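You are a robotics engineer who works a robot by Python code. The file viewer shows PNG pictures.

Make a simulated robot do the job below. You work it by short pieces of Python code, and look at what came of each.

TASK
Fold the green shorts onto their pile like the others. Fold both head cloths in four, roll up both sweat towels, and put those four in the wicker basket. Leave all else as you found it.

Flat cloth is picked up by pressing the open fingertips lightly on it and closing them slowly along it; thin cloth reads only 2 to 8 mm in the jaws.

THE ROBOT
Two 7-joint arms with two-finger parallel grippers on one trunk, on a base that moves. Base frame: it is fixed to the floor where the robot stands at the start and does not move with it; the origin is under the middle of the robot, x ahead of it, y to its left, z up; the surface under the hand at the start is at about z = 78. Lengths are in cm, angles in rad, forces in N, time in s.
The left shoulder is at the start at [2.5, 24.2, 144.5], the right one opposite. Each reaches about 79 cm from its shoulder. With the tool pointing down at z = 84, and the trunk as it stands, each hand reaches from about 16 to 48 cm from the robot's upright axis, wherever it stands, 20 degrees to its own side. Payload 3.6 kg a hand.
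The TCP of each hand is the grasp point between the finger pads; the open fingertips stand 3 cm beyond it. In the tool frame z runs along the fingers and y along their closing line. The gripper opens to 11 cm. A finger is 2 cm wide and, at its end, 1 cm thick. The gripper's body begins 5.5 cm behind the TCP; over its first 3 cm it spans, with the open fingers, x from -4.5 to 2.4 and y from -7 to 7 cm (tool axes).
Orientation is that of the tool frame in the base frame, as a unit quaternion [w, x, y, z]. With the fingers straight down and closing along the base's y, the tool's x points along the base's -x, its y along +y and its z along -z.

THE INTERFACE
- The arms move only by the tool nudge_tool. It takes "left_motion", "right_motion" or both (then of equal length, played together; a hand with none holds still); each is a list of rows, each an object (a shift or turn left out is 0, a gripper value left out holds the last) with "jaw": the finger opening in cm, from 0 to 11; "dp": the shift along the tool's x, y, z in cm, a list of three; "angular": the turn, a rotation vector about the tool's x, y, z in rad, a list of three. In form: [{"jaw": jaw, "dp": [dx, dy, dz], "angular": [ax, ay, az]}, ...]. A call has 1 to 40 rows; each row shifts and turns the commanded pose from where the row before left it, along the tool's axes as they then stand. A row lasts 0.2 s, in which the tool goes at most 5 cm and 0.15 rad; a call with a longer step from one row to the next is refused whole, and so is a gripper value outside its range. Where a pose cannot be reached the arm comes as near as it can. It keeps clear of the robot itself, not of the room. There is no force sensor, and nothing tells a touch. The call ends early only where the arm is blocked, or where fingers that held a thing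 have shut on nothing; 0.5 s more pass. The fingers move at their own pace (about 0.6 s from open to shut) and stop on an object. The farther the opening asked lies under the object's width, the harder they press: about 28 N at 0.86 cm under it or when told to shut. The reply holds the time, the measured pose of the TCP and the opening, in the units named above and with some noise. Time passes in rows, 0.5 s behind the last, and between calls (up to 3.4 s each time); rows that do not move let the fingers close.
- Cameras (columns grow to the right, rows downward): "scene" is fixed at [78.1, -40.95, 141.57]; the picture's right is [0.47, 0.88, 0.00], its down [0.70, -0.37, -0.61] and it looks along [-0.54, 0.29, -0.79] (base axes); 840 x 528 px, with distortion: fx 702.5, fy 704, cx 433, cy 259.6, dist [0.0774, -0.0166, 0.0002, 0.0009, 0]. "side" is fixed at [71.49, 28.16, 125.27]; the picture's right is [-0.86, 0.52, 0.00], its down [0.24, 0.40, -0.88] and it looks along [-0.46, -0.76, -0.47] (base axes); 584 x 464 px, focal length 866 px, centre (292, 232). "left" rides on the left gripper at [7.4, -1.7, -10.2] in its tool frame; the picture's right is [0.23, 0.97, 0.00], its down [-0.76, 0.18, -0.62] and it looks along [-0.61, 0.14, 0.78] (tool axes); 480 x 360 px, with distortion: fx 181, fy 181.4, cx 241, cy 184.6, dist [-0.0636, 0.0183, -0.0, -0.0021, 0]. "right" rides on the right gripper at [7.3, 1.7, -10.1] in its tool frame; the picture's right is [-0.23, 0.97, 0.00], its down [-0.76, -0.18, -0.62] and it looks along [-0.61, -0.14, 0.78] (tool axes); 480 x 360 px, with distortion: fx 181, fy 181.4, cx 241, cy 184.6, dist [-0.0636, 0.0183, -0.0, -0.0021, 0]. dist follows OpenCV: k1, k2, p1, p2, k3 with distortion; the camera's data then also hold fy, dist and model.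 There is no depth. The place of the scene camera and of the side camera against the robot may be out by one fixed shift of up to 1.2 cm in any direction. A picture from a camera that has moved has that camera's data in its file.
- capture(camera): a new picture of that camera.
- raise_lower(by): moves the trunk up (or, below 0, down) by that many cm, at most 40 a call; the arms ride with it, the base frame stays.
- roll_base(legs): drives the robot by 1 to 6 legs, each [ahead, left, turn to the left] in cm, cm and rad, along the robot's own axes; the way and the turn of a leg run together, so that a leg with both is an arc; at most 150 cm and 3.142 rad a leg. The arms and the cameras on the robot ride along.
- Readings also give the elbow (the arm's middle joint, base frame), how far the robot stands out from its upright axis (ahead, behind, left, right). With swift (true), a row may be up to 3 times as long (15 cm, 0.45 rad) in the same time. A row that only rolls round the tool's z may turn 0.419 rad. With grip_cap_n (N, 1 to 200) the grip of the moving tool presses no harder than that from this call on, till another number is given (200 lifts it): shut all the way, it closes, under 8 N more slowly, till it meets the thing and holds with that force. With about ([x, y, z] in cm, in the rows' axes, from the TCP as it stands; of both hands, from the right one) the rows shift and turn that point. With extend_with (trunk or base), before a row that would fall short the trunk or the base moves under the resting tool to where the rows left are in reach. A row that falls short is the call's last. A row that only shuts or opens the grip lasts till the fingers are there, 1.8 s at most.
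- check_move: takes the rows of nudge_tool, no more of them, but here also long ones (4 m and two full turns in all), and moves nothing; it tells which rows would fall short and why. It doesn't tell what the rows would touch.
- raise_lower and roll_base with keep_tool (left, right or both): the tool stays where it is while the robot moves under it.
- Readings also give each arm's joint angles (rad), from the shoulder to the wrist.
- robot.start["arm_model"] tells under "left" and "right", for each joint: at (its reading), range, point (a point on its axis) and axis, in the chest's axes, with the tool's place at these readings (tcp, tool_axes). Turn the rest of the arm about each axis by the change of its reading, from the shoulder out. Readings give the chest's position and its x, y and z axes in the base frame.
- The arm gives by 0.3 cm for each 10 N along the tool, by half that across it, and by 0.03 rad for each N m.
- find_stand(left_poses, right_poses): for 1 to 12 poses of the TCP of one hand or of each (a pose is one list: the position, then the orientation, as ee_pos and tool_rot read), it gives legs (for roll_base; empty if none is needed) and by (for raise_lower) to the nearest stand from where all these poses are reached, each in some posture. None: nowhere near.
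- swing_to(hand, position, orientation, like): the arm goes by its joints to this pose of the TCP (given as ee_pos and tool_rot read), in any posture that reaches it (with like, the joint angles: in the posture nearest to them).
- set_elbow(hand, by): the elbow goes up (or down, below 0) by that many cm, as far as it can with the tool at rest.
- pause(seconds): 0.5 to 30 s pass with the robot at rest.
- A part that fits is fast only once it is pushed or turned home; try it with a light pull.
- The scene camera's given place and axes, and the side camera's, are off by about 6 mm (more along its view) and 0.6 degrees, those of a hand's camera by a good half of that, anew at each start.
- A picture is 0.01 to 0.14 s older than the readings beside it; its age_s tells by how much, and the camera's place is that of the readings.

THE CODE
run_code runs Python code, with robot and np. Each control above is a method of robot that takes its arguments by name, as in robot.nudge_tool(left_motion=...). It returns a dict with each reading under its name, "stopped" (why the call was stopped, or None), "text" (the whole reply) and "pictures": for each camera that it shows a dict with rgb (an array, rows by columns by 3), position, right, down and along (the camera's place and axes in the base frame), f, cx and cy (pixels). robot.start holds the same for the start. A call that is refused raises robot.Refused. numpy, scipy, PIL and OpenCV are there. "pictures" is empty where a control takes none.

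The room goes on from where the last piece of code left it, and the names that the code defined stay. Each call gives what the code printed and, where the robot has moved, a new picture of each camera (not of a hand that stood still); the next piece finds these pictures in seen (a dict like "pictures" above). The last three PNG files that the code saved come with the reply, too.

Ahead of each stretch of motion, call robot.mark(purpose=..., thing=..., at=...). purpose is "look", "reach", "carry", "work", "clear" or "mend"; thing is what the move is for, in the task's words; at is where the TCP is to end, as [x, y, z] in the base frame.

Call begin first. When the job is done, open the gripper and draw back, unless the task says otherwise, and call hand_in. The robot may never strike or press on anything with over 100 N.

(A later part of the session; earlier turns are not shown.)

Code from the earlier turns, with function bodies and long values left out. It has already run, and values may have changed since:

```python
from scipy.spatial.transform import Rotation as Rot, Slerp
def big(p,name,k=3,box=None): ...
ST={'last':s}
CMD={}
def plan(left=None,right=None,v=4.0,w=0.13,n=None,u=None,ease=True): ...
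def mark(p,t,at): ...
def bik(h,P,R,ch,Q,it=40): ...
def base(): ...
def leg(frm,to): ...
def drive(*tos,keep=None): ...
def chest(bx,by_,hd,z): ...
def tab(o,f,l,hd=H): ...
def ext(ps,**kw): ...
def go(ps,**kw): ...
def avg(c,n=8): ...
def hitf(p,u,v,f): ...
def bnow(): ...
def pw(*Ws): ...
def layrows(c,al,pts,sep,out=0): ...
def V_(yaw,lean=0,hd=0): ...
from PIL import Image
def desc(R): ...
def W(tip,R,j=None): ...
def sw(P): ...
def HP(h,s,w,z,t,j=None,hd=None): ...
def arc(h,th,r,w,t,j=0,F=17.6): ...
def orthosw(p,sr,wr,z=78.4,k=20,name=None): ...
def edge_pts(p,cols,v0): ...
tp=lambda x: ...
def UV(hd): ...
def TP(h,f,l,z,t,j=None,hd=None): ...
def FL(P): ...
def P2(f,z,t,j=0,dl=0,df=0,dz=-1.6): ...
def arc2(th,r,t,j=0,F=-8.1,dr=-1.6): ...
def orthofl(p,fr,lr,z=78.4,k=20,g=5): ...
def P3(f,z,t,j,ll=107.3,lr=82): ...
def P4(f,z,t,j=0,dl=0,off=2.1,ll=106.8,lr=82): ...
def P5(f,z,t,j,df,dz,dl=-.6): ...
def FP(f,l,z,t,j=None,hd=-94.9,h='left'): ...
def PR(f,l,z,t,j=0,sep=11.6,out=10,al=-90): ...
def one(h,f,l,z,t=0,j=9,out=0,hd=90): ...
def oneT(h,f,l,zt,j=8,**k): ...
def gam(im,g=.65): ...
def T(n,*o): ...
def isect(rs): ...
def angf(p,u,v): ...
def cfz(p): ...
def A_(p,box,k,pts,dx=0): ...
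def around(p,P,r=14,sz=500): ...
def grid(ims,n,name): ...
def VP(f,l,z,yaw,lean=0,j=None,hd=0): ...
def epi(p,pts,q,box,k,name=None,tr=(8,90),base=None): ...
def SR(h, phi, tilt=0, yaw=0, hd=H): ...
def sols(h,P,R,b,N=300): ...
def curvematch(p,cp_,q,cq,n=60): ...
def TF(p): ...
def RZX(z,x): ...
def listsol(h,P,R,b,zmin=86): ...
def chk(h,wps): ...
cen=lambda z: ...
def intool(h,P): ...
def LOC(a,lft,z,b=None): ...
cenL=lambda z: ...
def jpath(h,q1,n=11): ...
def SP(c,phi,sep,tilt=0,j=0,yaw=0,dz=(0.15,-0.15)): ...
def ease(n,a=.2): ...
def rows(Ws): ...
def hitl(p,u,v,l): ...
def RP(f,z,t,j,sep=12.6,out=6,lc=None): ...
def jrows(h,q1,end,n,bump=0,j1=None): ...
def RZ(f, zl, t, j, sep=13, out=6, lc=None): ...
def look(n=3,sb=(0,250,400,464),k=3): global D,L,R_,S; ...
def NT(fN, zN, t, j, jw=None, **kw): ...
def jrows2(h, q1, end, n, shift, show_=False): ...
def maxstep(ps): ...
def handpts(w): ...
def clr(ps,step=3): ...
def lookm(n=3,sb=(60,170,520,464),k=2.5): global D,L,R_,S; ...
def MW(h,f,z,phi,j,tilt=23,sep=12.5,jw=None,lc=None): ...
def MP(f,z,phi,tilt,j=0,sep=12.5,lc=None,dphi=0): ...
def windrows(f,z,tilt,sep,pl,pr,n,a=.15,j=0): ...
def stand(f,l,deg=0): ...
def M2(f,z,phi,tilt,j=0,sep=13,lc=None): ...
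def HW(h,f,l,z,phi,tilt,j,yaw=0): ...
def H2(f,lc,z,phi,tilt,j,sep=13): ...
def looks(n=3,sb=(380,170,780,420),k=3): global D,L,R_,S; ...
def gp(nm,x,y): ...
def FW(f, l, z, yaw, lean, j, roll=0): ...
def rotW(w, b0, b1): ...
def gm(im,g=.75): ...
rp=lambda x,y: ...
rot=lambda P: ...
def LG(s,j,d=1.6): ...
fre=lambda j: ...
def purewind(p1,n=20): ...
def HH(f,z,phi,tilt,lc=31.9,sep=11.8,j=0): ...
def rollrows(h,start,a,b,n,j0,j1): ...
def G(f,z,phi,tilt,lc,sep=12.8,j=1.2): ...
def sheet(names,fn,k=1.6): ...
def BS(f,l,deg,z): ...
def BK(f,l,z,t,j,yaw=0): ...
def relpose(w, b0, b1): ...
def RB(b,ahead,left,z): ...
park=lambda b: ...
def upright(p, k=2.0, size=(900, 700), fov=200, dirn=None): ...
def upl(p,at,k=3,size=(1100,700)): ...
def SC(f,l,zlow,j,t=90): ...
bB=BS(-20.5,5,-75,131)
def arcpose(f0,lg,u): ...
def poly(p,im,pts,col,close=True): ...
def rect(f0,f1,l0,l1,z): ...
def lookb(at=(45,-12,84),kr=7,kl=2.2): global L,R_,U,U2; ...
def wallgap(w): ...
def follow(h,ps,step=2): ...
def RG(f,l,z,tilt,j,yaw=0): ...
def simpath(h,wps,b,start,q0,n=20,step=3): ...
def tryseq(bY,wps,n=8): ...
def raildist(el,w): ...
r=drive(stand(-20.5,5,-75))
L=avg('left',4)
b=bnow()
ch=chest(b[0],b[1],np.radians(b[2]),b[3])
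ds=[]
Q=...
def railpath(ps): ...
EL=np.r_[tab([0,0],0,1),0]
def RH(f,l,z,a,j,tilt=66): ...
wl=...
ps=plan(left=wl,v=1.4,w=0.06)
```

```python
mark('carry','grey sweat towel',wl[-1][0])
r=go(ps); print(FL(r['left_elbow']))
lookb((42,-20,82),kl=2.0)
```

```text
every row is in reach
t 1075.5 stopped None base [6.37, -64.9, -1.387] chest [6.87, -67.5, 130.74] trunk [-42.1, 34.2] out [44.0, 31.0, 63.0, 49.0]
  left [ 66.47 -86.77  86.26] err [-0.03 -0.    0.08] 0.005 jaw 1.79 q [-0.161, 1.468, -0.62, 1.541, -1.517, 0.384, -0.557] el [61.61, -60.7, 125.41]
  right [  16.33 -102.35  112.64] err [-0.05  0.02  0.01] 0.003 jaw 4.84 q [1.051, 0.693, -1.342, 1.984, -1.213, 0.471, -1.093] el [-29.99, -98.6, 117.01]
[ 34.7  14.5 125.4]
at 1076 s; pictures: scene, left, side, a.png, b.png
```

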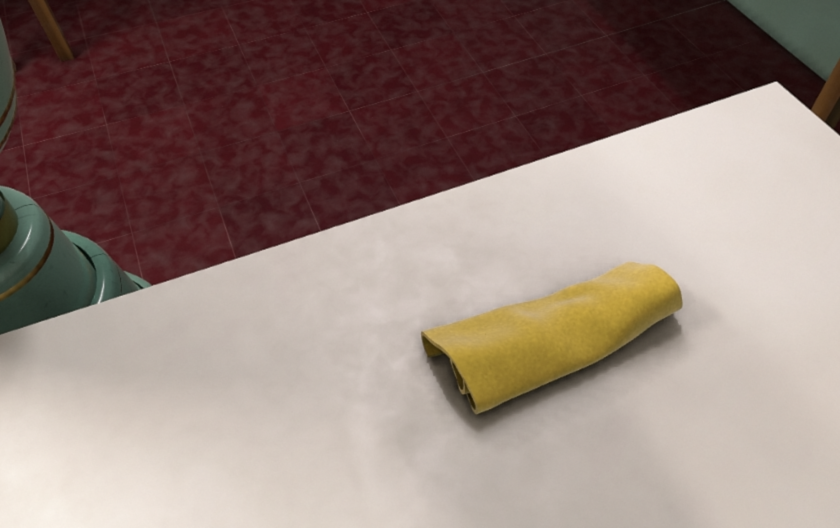

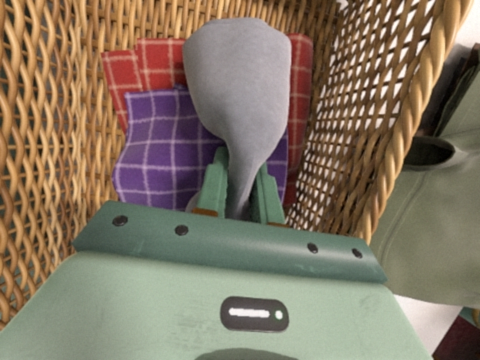

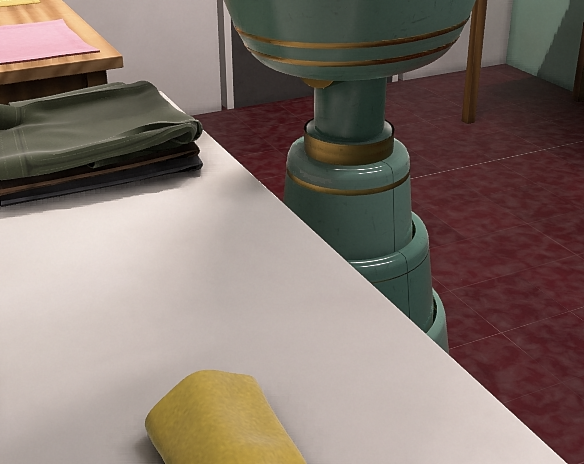

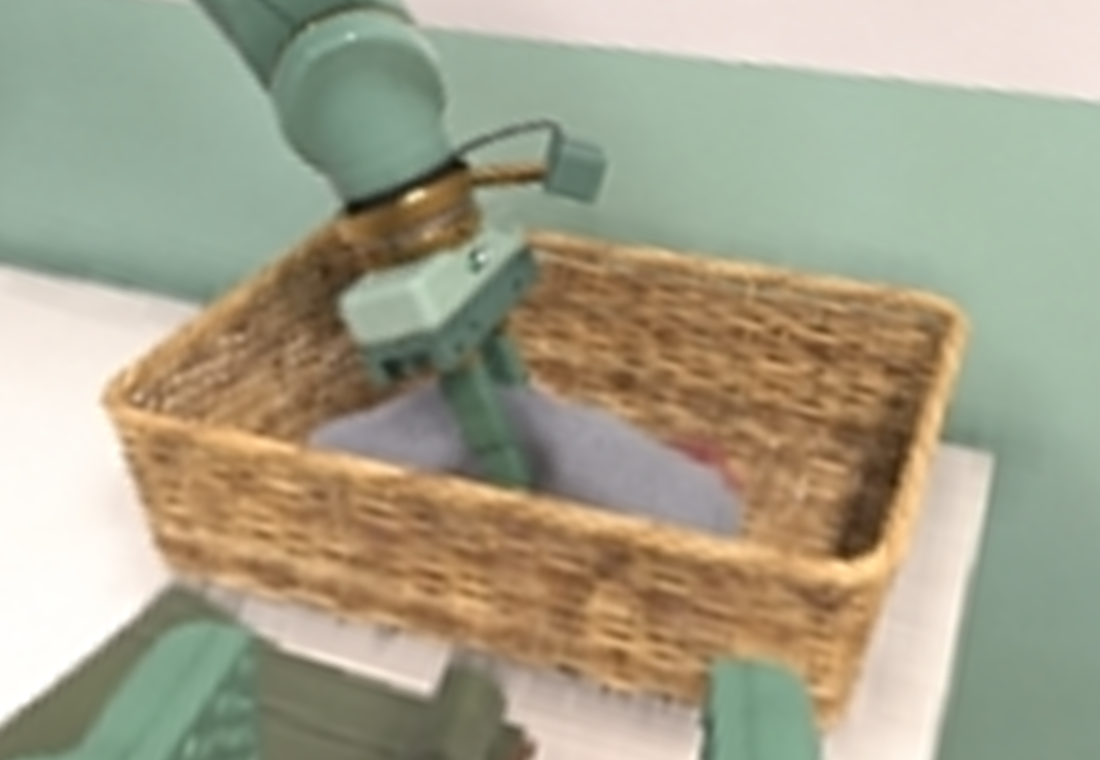

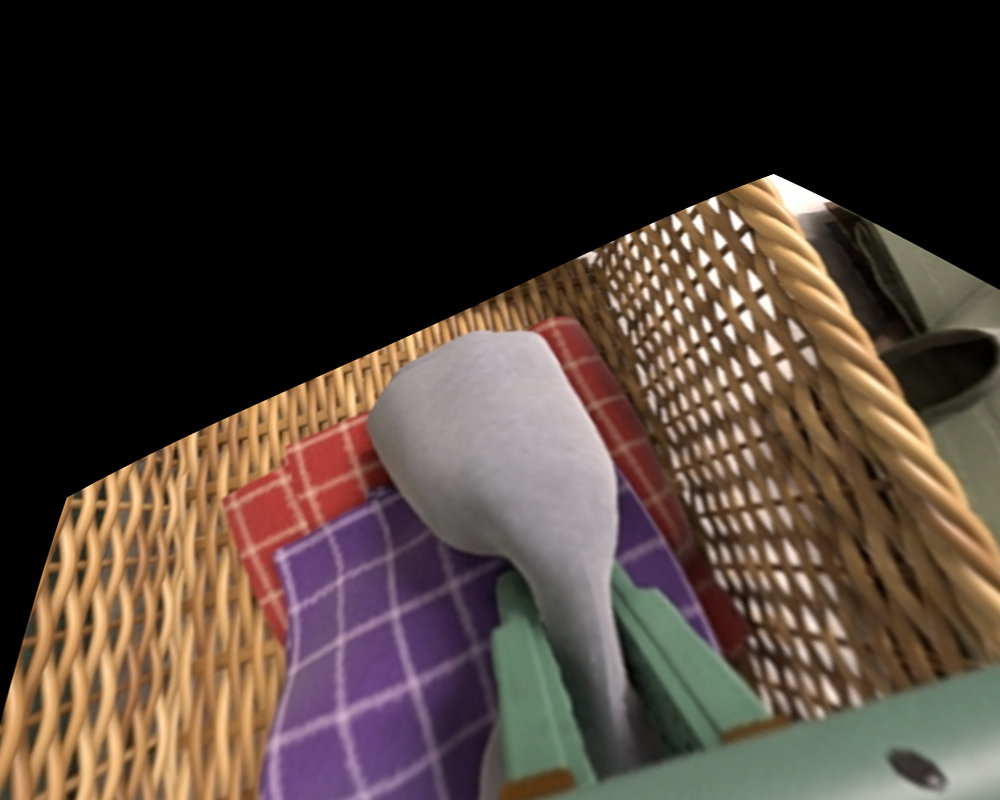

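```python
ps=plan(left=[RH(40.6,-12.3,81.6,3,1.1)],v=0.8)
ps['left']+=[RH(40.6,-12.3,81.6,3,j) for j in (2.6,3.8,5,6.2)]
wl=[RH(40.7,-11.6,84,3,7.2),RH(41.2,-10,88,1,7.4),RH(42,-6.5,93,0,7.6)]
ps=ext(ps,left=wl,v=1.5,w=0.06); print(len(ps['left']),maxstep(ps),[wallgap(w) for w in ps['left']],min(railpath(ps)))
assert min(wallgap(w) for w in ps['left'])>0.9
mark('clear','grey sweat towel',wl[-1][0])
r=go(ps); print(FL(r['left_elbow']))
lookb((44,-14,82),kl=2.6)
Image.fromarray(orthofl(L,(28,62),(-34,10),z=82.5,k=22)).save('c.png')
```

```text
20 {'left': (np.float64(1.38), np.float64(0.017))} [1.8, 1.6, 1.3, 1.1, 1.1, 1.1, 1.1, 1.1, 1.1, 1.2, 1.8, 2.9, 3.1, 3.5, 3.8, 4.0, 4.5, 5.2, 5.6, 5.7] 11.6
every row is in reach
t 1080.9 stopped None base [6.37, -64.9, -1.387] chest [6.88, -67.5, 130.74] trunk [-42.1, 34.2] out [44.0, 31.0, 65.0, 49.0]
  left [ 67.14 -81.02  96.05] err [-0.06 -0.01  0.07] 0.004 jaw 7.47 q [0.236, 1.888, -1.194, 1.819, -0.661, 0.241, -1.155] el [60.91, -59.41, 137.89]
  right [  16.34 -102.35  112.64] err [-0.04  0.02  0.01] 0.003 jaw 4.84 q [1.051, 0.693, -1.342, 1.984, -1.213, 0.471, -1.093] el [-29.99, -98.6, 117.01]
[ 33.9  15.7 137.9]
at 1081 s; pictures: scene, left, side, a.png, b.png, c.png
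```

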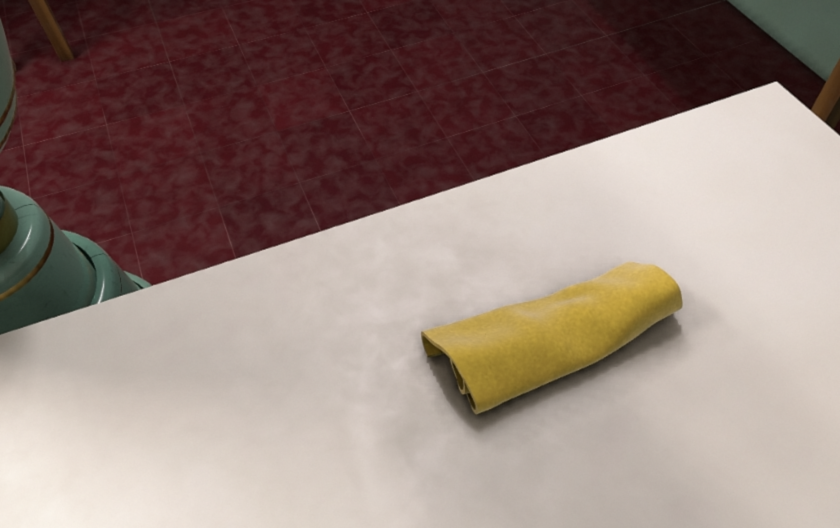

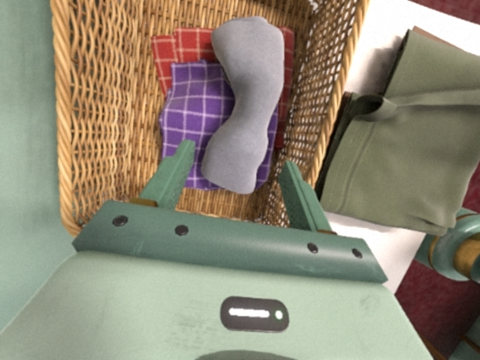

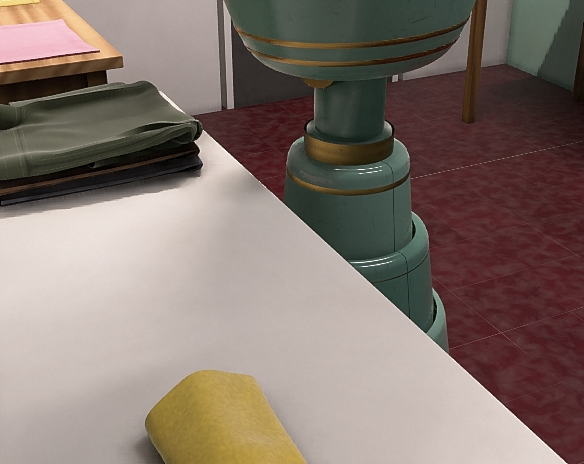

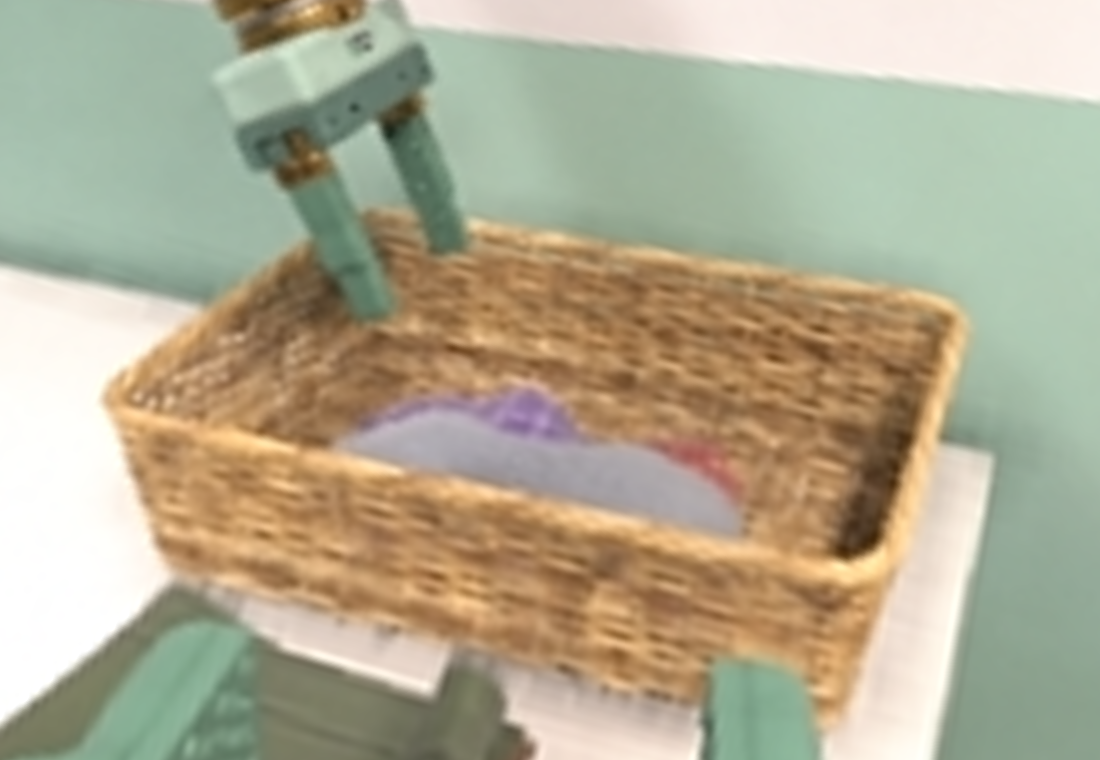

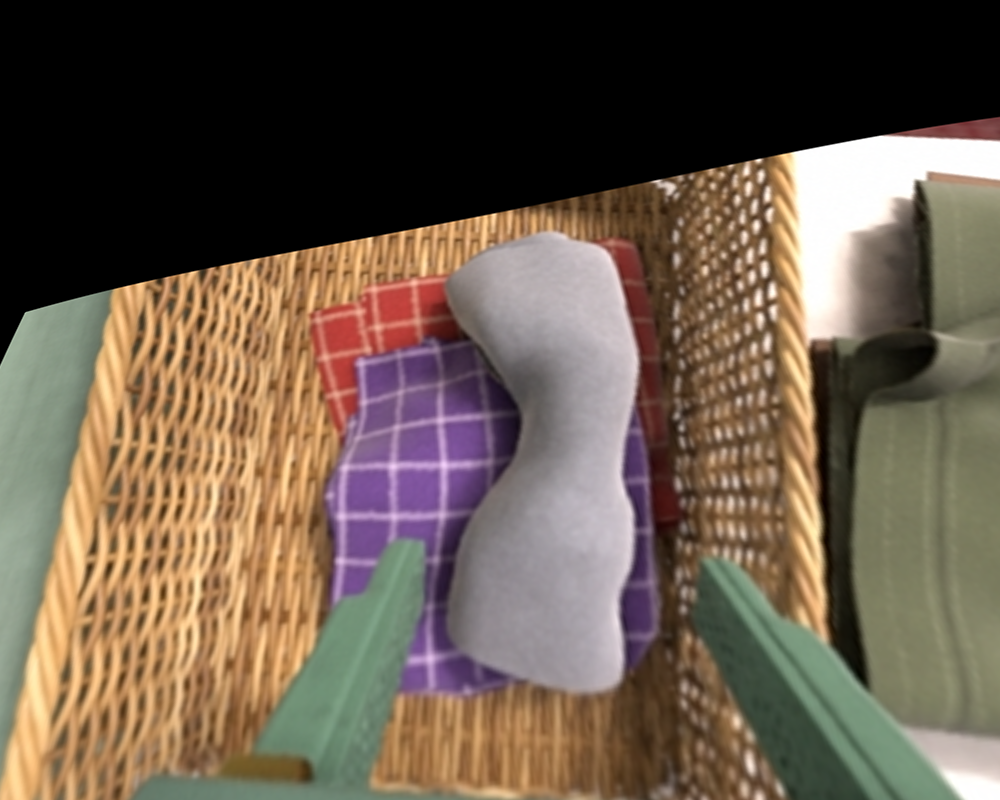

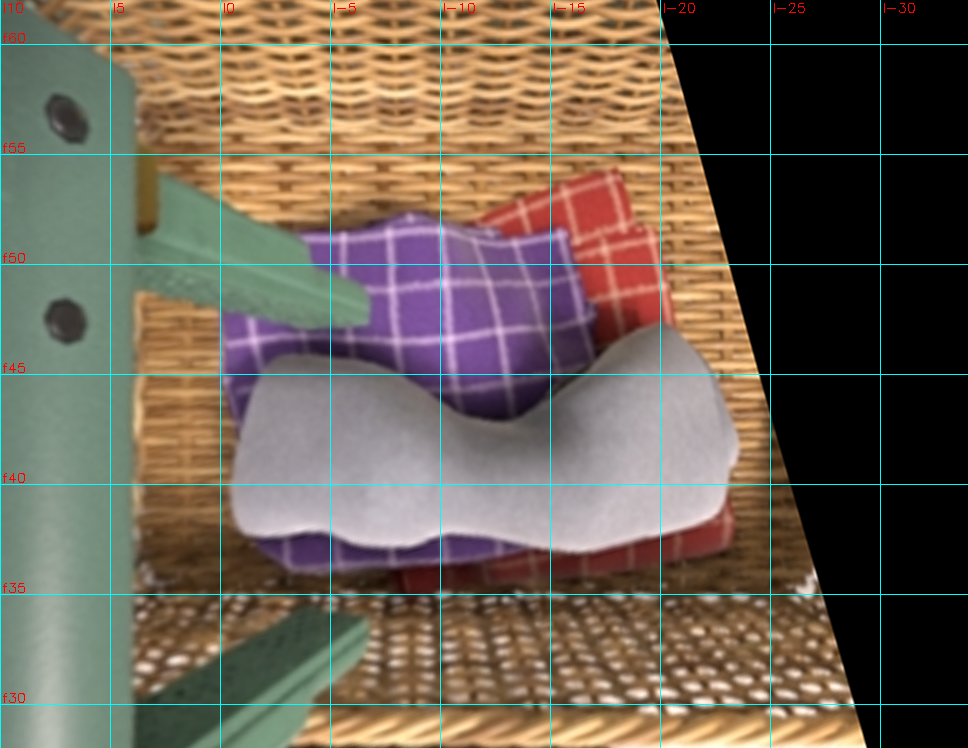

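```python
Lgrey=L
b=bnow(); bY=BS(-26.5,60.5,-70,130.7)
for t0,t1 in ((62,74),(60,70),(66,80)):
    tryseq(bY,[(RG(19.4,61.2,87,t0,10.6),bY),(RG(19.4,60.3,78.8,t0,10.6),bY),(RG(19.4,60.3,90,t0,2),bY),(RG(41,-9,97,t0,2),b),(RH(53,-14.5,87,-10,2,t1),b),(RH(51,-12,81.8,-10,2,t1),b)])
    print([wallgap(RH(f,l,z,-10,j,t1)) for f,l,z,j in ((53,-14.5,87,2),(52.3,-13.3,84.3,2),(51,-12,81.8,2),(51,-12,81.8,6.5))])
f0=base(); lg=leg(f0,np.array([bY[0],bY[1],np.radians(bY[2])])); print(lg)
print([FL(tp(relpose((*CMD['left'],5),bnow(),arcpose(f0,lg,u)))).tolist() for u in (0,.25,.5,.75,1)],handpts((*CMD['left'],7.6))[:,2].min())
```

```text
[-26.5  60.5] -70 left hand would fall short: row 30, 32, 33, 34, 35, 36 (row 30: joint 1 at its end (1 is at the shoulder); short by 1.2 cm and 0.017 rad; another posture of the arm reaches the last pose; with extend_with the robot looks for a place from which the rows are in reach)
[3.1, 3.4, 1.9, 1.9]
[-26.5  60.5] -70 every row is in reach
[3.1, 3.1, 1.5, 1.5]
[-26.5  60.5] -70 left hand would fall short: row 30, 31, 32, 33, 34, 35, 36 (row 30: joint 1 at its end (1 is at the shoulder); short by 1.3 cm and 0.017 rad; another posture of the arm reaches the last pose; with extend_with the robot looks for a place from which the rows are in reach)
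[3.1, 3.4, 2.3, 2.3]
[-54.2811869657694, 10.495664275305604, 0.07974839025624703]
[[42.0, -6.5, 93.2], [41.0, 8.5, 93.2], [39.7, 23.5, 93.2], [38.1, 38.4, 93.2], [36.2, 53.4, 93.2]] 92.7432633569242
at 1081 s; pictures: scene, side
```

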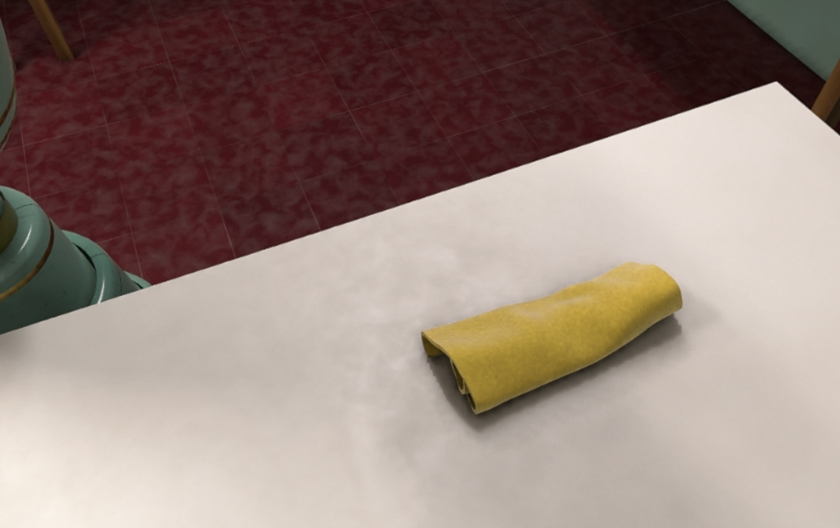

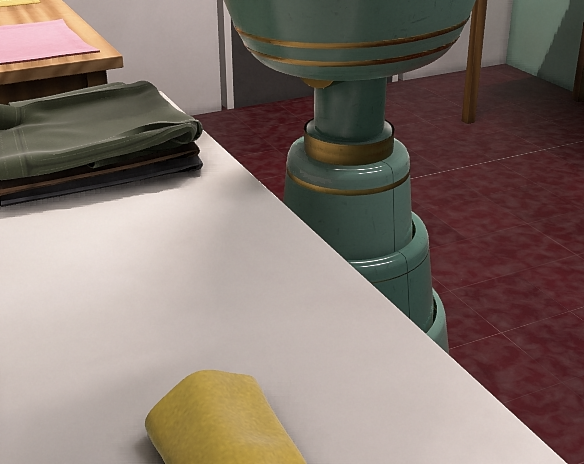

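```python
mark('reach','yellow sweat towel',RG(19.4,60.3,78.8,60,10.6)[0])
r=drive(stand(-26.5,60.5,-70))
wl=[RG(26,59.5,91,63,9.6),RG(20.2,61.8,87.3,60,10.7),RG(19.4,61.8,85,60,10.8)]
ps=plan(left=wl,v=2.4,w=0.11); print(len(ps['left']),maxstep(ps))
r=go(ps)
S=avg('scene',3); D=avg('side',3); L=avg('left',4); R_=avg('right',4)
Image.fromarray(orthofl(L,(8,30),(44,74),z=80.5,k=30)).save('a.png')
U2=upl(R_,(19,58,81),9,(1000,600)); Image.fromarray(U2['rgb']).save('c.png')
```

```text
t 1084.3 stopped None base [4.87, -9.76, -1.307] chest [5.47, -12.14, 130.73] trunk [-42.1, 34.2] out [44.0, 32.0, 65.0, 49.0]
  left [ 66.61 -20.72  96.03] err [0. 0. 0.] 0.0 jaw 7.47 q [0.236, 1.887, -1.194, 1.819, -0.661, 0.241, -1.155] el [58.71, 0.4, 137.82]
  right [ 17.73 -46.14 112.61] err [0. 0. 0.] 0.0 jaw 4.84 q [1.051, 0.693, -1.342, 1.986, -1.213, 0.471, -1.093] el [-28.81, -46.1, 116.99]
13 {'left': (np.float64(2.3), np.float64(0.017))}
every row is in reach
t 1087.3 stopped None base [4.87, -9.8, -1.307] chest [5.45, -12.11, 130.66] trunk [-42.1, 34.2] out [44.0, 32.0, 61.0, 49.0]
  left [ 50.52 -10.73  87.84] err [-0.02  0.01  0.01] 0.005 jaw 10.78 q [1.223, 1.866, -2.555, 2.105, -1.033, -0.318, -0.995] el [56.49, 7.69, 131.3]
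  right [ 17.73 -46.06 112.66] err [0.   0.08 0.05] 0.003 jaw 4.84 q [1.054, 0.695, -1.344, 1.988, -1.215, 0.471, -1.087] el [-28.8, -46.22, 117.01]
at 1087 s; pictures: scene, right, left, side, a.png, c.png
```

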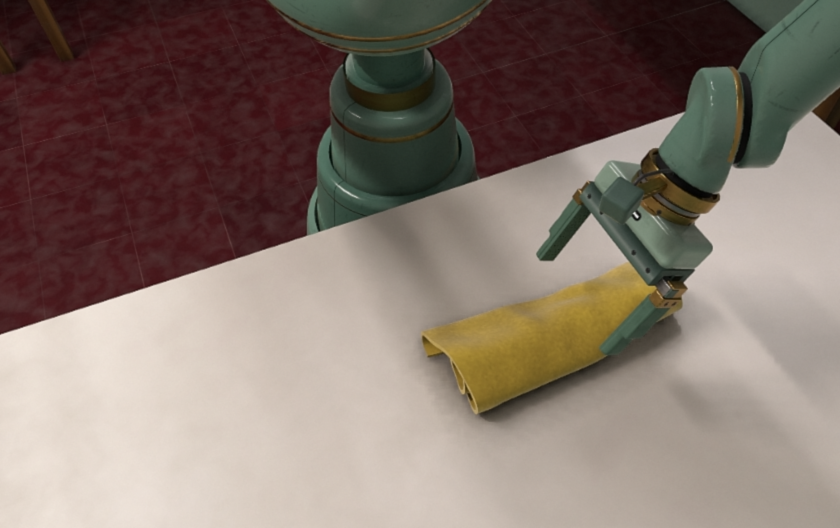

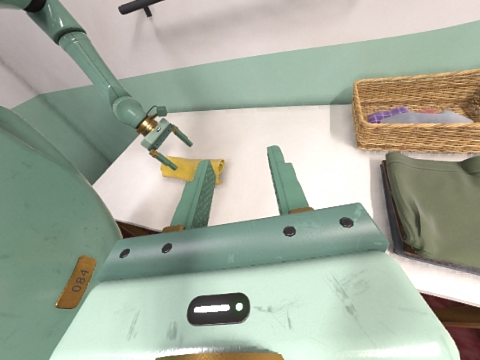

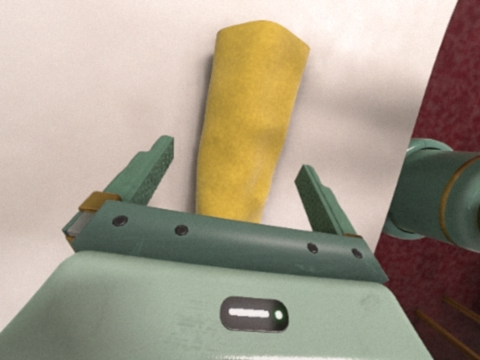

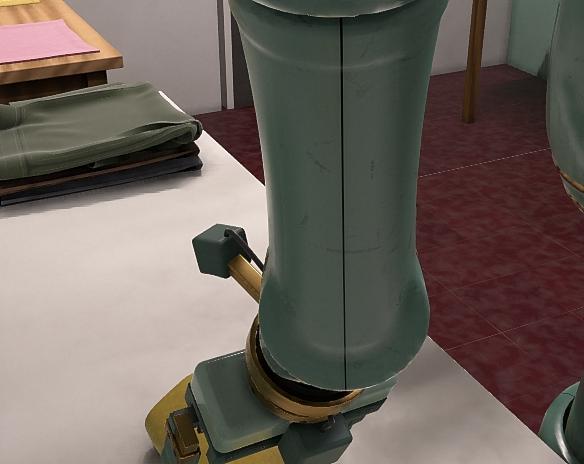

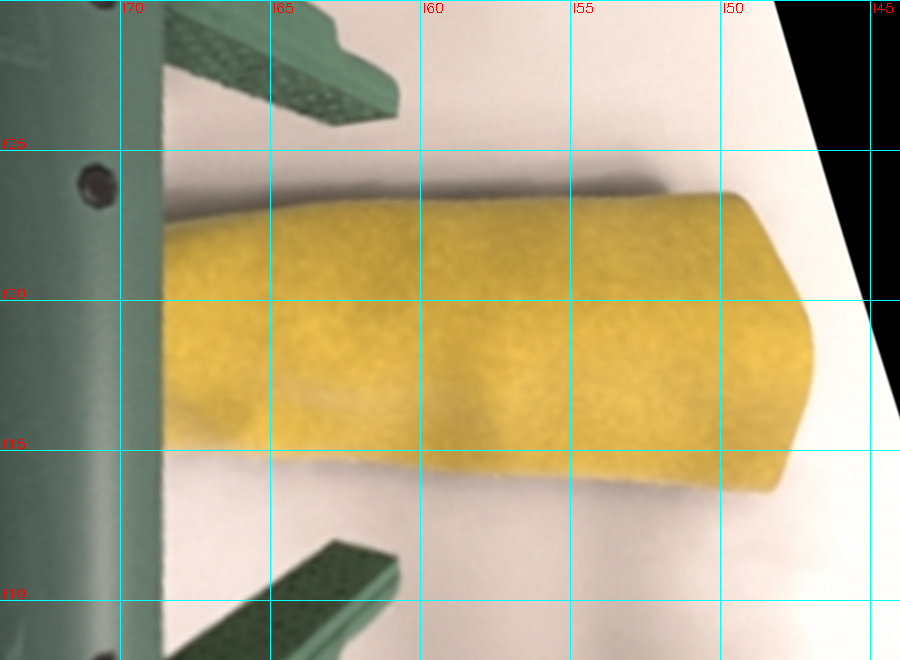

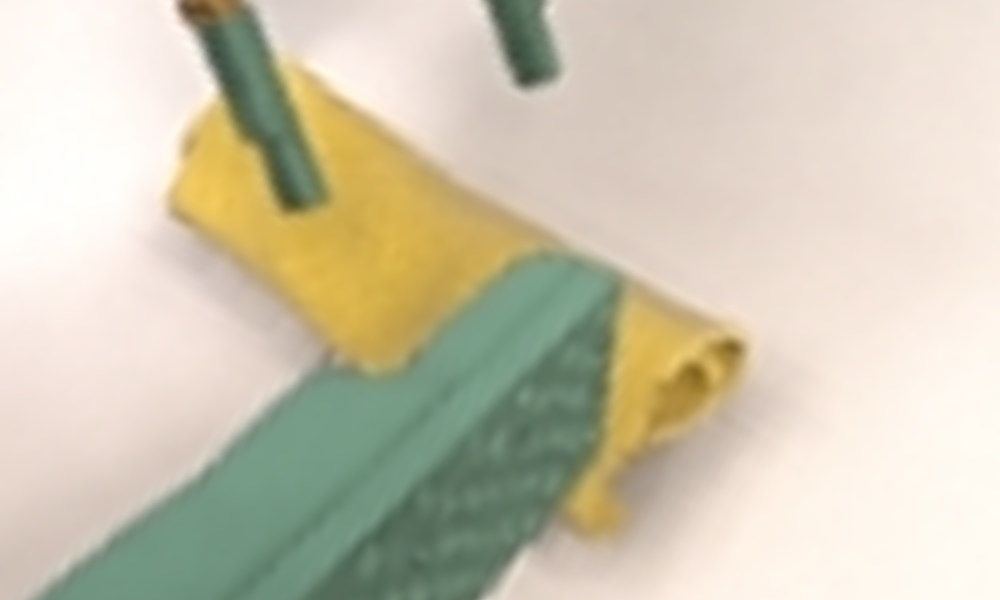

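```python
p0=plan(left=[RG(19.0,61.2,82.5,60,10.9),RG(18.9,60.3,78.8,60,10.9)],v=1.3)
js=np.r_[np.linspace(10.9,1.4,11)[1:],1.1,1.1]
p0['left']+=[RG(18.9+0.5*min(1,i/5),60.3,78.8+0.1*min(1,i/9),60,j) for i,j in enumerate(js)]
mark('reach','yellow sweat towel',p0['left'][-1][0])
r=go(p0)
S=avg('scene',3); D=avg('side',3); L=avg('left',3); R_=avg('right',4)
big(S,'b.png',3,(390,180,730,440))
U2=upl(R_,(19,58,81),9,(1000,600)); Image.fromarray(U2['rgb']).save('c.png')
```

```text
every row is in reach
t 1093.0 stopped None base [4.87, -9.8, -1.307] chest [5.43, -12.12, 130.75] trunk [-42.1, 34.2] out [44.0, 32.0, 61.0, 49.0]
  left [ 50.53 -12.24  81.87] err [ 0.12 -0.01  0.14] 0.008 jaw 1.95 q [0.667, 1.504, -2.175, 1.915, -1.018, -0.625, -0.637] el [59.52, -0.8, 126.01]
  right [ 17.71 -46.08 112.63] err [-0.02  0.06  0.02] 0.002 jaw 4.84 q [1.051, 0.693, -1.342, 1.984, -1.213, 0.471, -1.093] el [-28.8, -46.09, 116.98]
at 1093 s; pictures: scene, left, side, b.png, c.png
```

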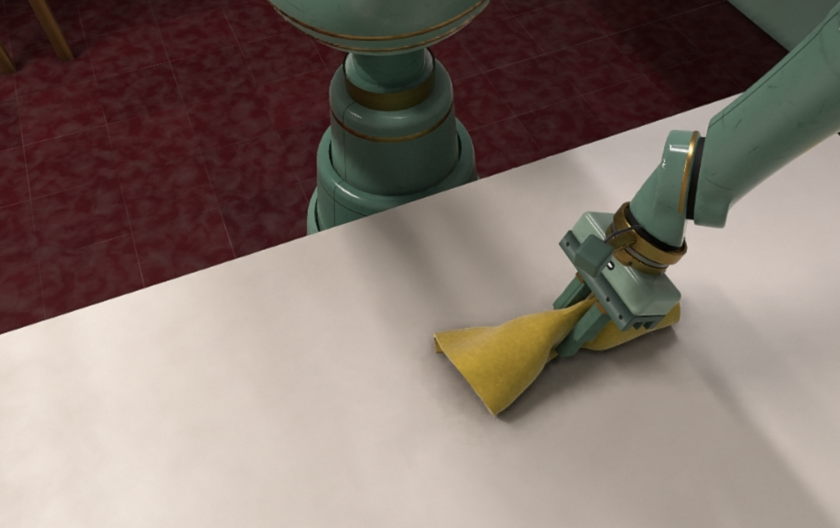

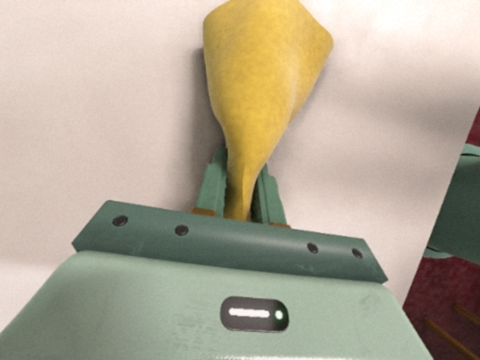

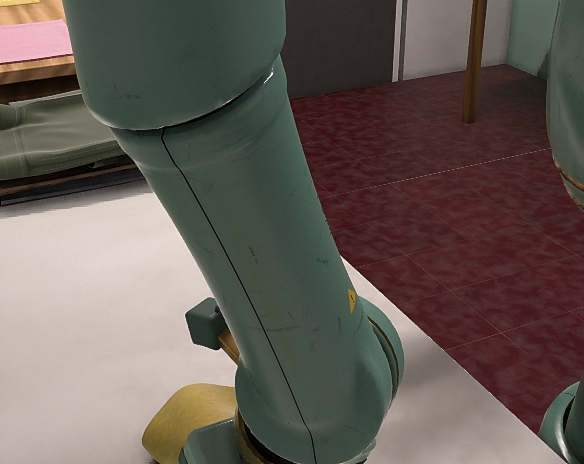

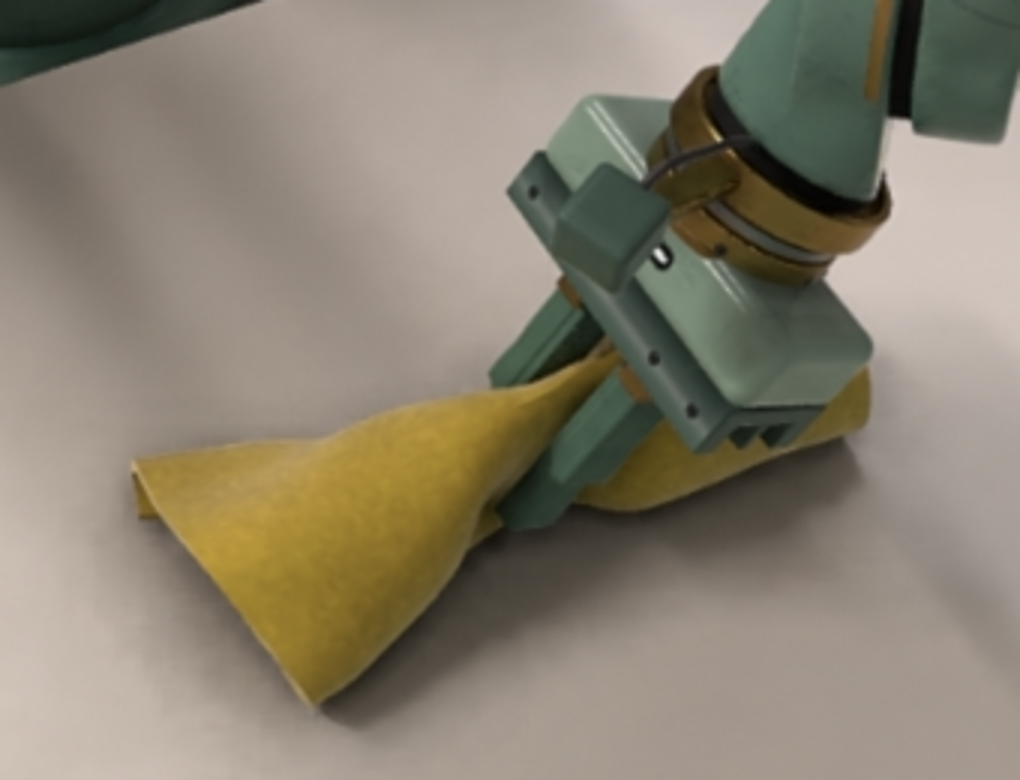

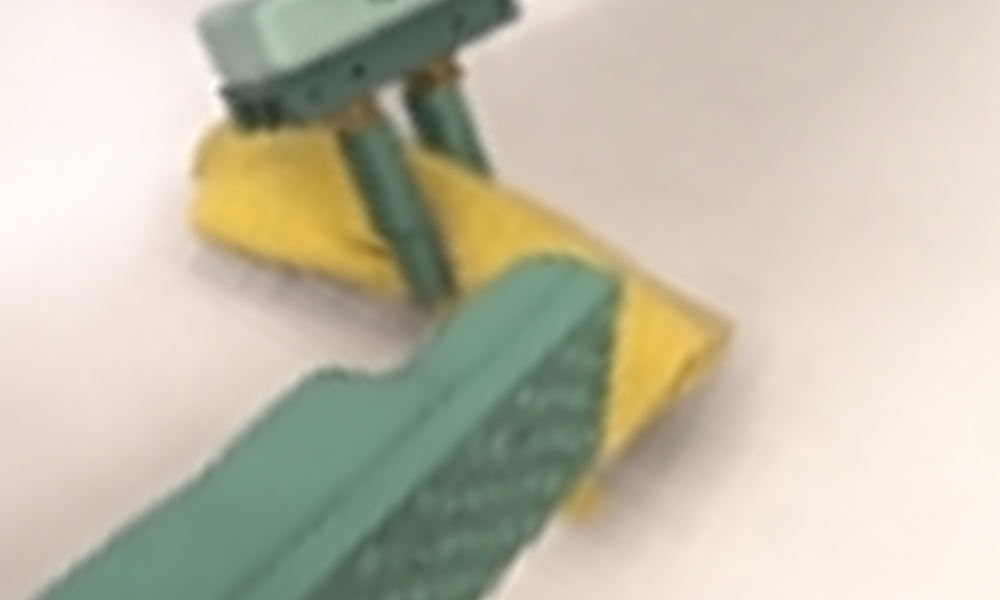

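```python
wl=[RG(19.5,60.3,83,60,1.1),RG(22,59,89,61,1.1),RG(27,56,93.5,62,1.1)]
ps=plan(left=wl,v=1.6,w=0.1); print(len(ps['left']),maxstep(ps))
mark('carry','yellow sweat towel',wl[-1][0])
r=go(ps)
S=avg('scene',3); D=avg('side',3); L=avg('left',3); R_=avg('right',4)
big(S,'b.png',2.6,(330,150,760,480))
U2=upl(R_,(27,56,94),7,(1000,600)); Image.fromarray(U2['rgb']).save('c.png')
```

```text
15 {'left': (np.float64(1.53), np.float64(0.004))}
every row is in reach
t 1096.5 stopped None base [4.87, -9.8, -1.307] chest [5.47, -12.13, 130.75] trunk [-42.1, 34.2] out [44.0, 32.0, 61.0, 49.0]
  left [ 57.61 -17.29  96.4 ] err [ 0.   -0.03  0.01] 0.007 jaw 1.9 q [0.552, 1.977, -1.611, 2.147, -0.878, -0.019, -1.009] el [56.9, 4.49, 139.11]
  right [ 17.74 -46.09 112.63] err [0.01 0.05 0.02] 0.0 jaw 4.84 q [1.051, 0.693, -1.342, 1.984, -1.213, 0.471, -1.093] el [-28.8, -46.09, 116.98]
at 1097 s; pictures: scene, left, side, b.png, c.png
```

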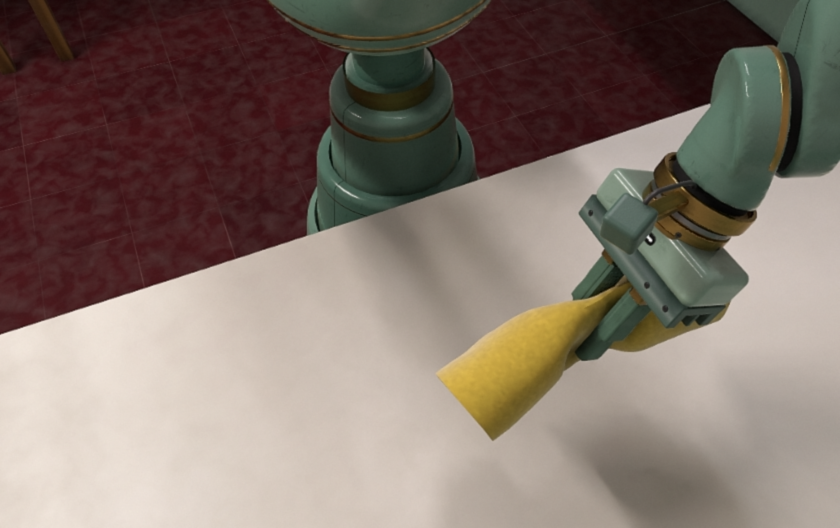

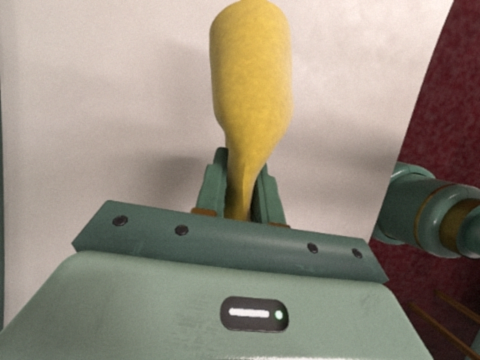

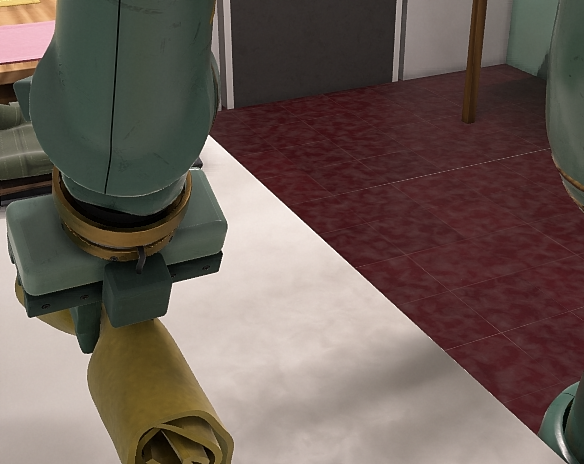

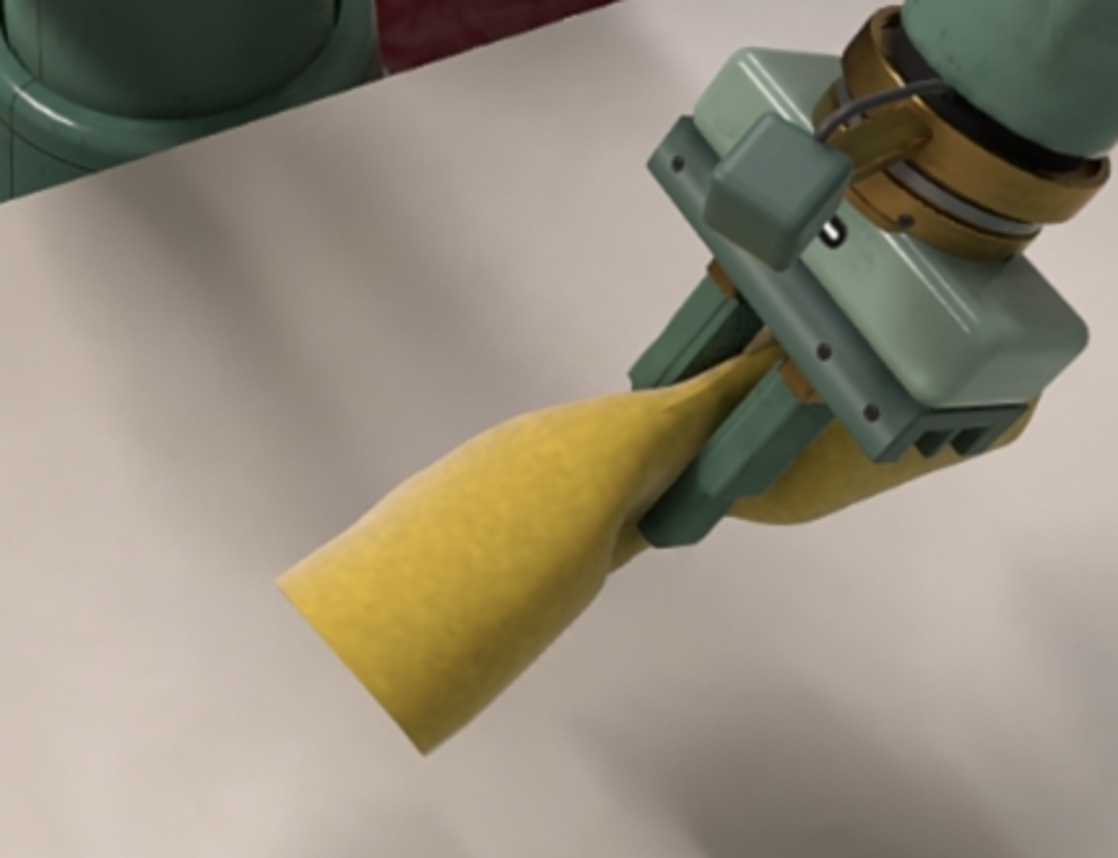

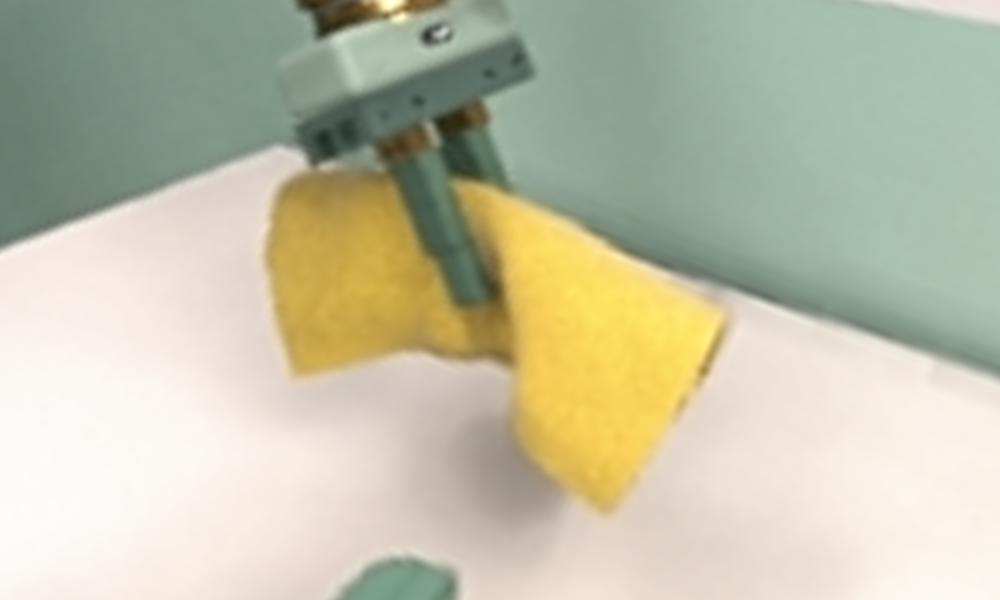

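```python
for nm,uv in (('right corner',(607,513)),('left corner',(297,376)),('mid',(470,360))): print(nm,[hitf(U2,*uv,f).tolist() for f in (23.5,25,26.5)])
T('right end front',(S,493,439),(U2,728,316))
b=bnow(); hov=RG(40,-9,99.5,62,1.1); w=relpose(hov,bB,b); print(FL(tp(w)))
ps=plan(left=[w],v=2.0,w=0.08); print(len(ps['left']),maxstep(ps),min(railpath(ps)))
mark('carry','yellow sweat towel',hov[0])
r=go(ps)
el=np.array(r['left_elbow']); f0=base(); t1=np.array([bB[0],bB[1],np.radians(bB[2])]); lg=leg(f0,t1)
ds=[]
for u in np.linspace(0,1,5):
    bb=arcpose(f0,lg,u); ww=relpose(w,bnow(),bb); e2=relpose((el,Rot.identity(),0),bnow(),bb)[0]; ds.append(raildist(e2,ww)); print(FL(tp(ww)),FL(e2),ds[-1])
assert min(ds)>10
r=drive(stand(-20.3,5,-75))
print(FL(tp((*CMD['left'],0))),FL(r['left_elbow']))
L=avg('left',4); R_=avg('right',4)
U=upl(R_,(45,-9,92),5.5,(1100,800)); Image.fromarray(U['rgb']).save('a.png')
```

```text
right corner [[23.5, 47.44, 87.97], [25.0, 48.42, 86.7], [26.5, 49.4, 85.44]]
left corner [[23.5, 66.11, 87.99], [25.0, 67.77, 86.72], [26.5, 69.43, 85.46]]
mid [[23.5, 54.9, 92.79], [25.0, 56.15, 91.7], [26.5, 57.4, 90.61]]
right end front [31.8 46.7 94.1] [0.19 0.19]
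[35.3 51.7 99.6]
8 {'left': (np.float64(1.84), np.float64(0.015))} 17.1
every row is in reach
t 1099.1 stopped None base [4.87, -9.8, -1.307] chest [5.46, -12.12, 130.75] trunk [-42.1, 34.2] out [44.0, 32.0, 63.0, 49.0]
  left [ 65.39 -22.24 102.42] err [-0.   -0.02  0.03] 0.002 jaw 1.89 q [0.485, 2.021, -1.283, 1.965, -0.881, 0.307, -0.942] el [56.63, 3.59, 141.11]
  right [ 17.74 -46.09 112.63] err [0.01 0.05 0.02] 0.002 jaw 4.84 q [1.051, 0.693, -1.342, 1.984, -1.213, 0.471, -1.093] el [-28.8, -46.09, 116.98]
[35.3 51.7 99.6] [ 24.2  78.2 141.1] 17.1
[37.  36.6 99.6] [ 26.5  63.2 141.1] 15.2
[38.3 21.4 99.6] [ 28.4  48.3 141.1] 13.8
[39.3  6.2 99.7] [ 30.   33.3 141.1] 12.5
[40.  -9.  99.6] [ 31.3  18.3 141.1] 11.7
t 1105.2 stopped None base [5.79, -65.61, -1.389] chest [6.48, -67.69, 130.75] trunk [-42.1, 34.2] out [44.0, 31.0, 63.0, 49.0]
  left [ 65.35 -82.95 102.36] err [0. 0. 0.] 0.0 jaw 1.89 q [0.483, 2.021, -1.281, 1.963, -0.881, 0.307, -0.942] el [58.81, -56.5, 141.09]
  right [  15.77 -102.57  112.65] err [0. 0. 0.] 0.0 jaw 4.84 q [1.051, 0.693, -1.342, 1.984, -1.213, 0.471, -1.093] el [-30.61, -98.61, 116.99]
[40.3 -8.8 99.6] [ 31.6  18.5 141.1]
at 1106 s; pictures: scene, right, left, side, a.png
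```

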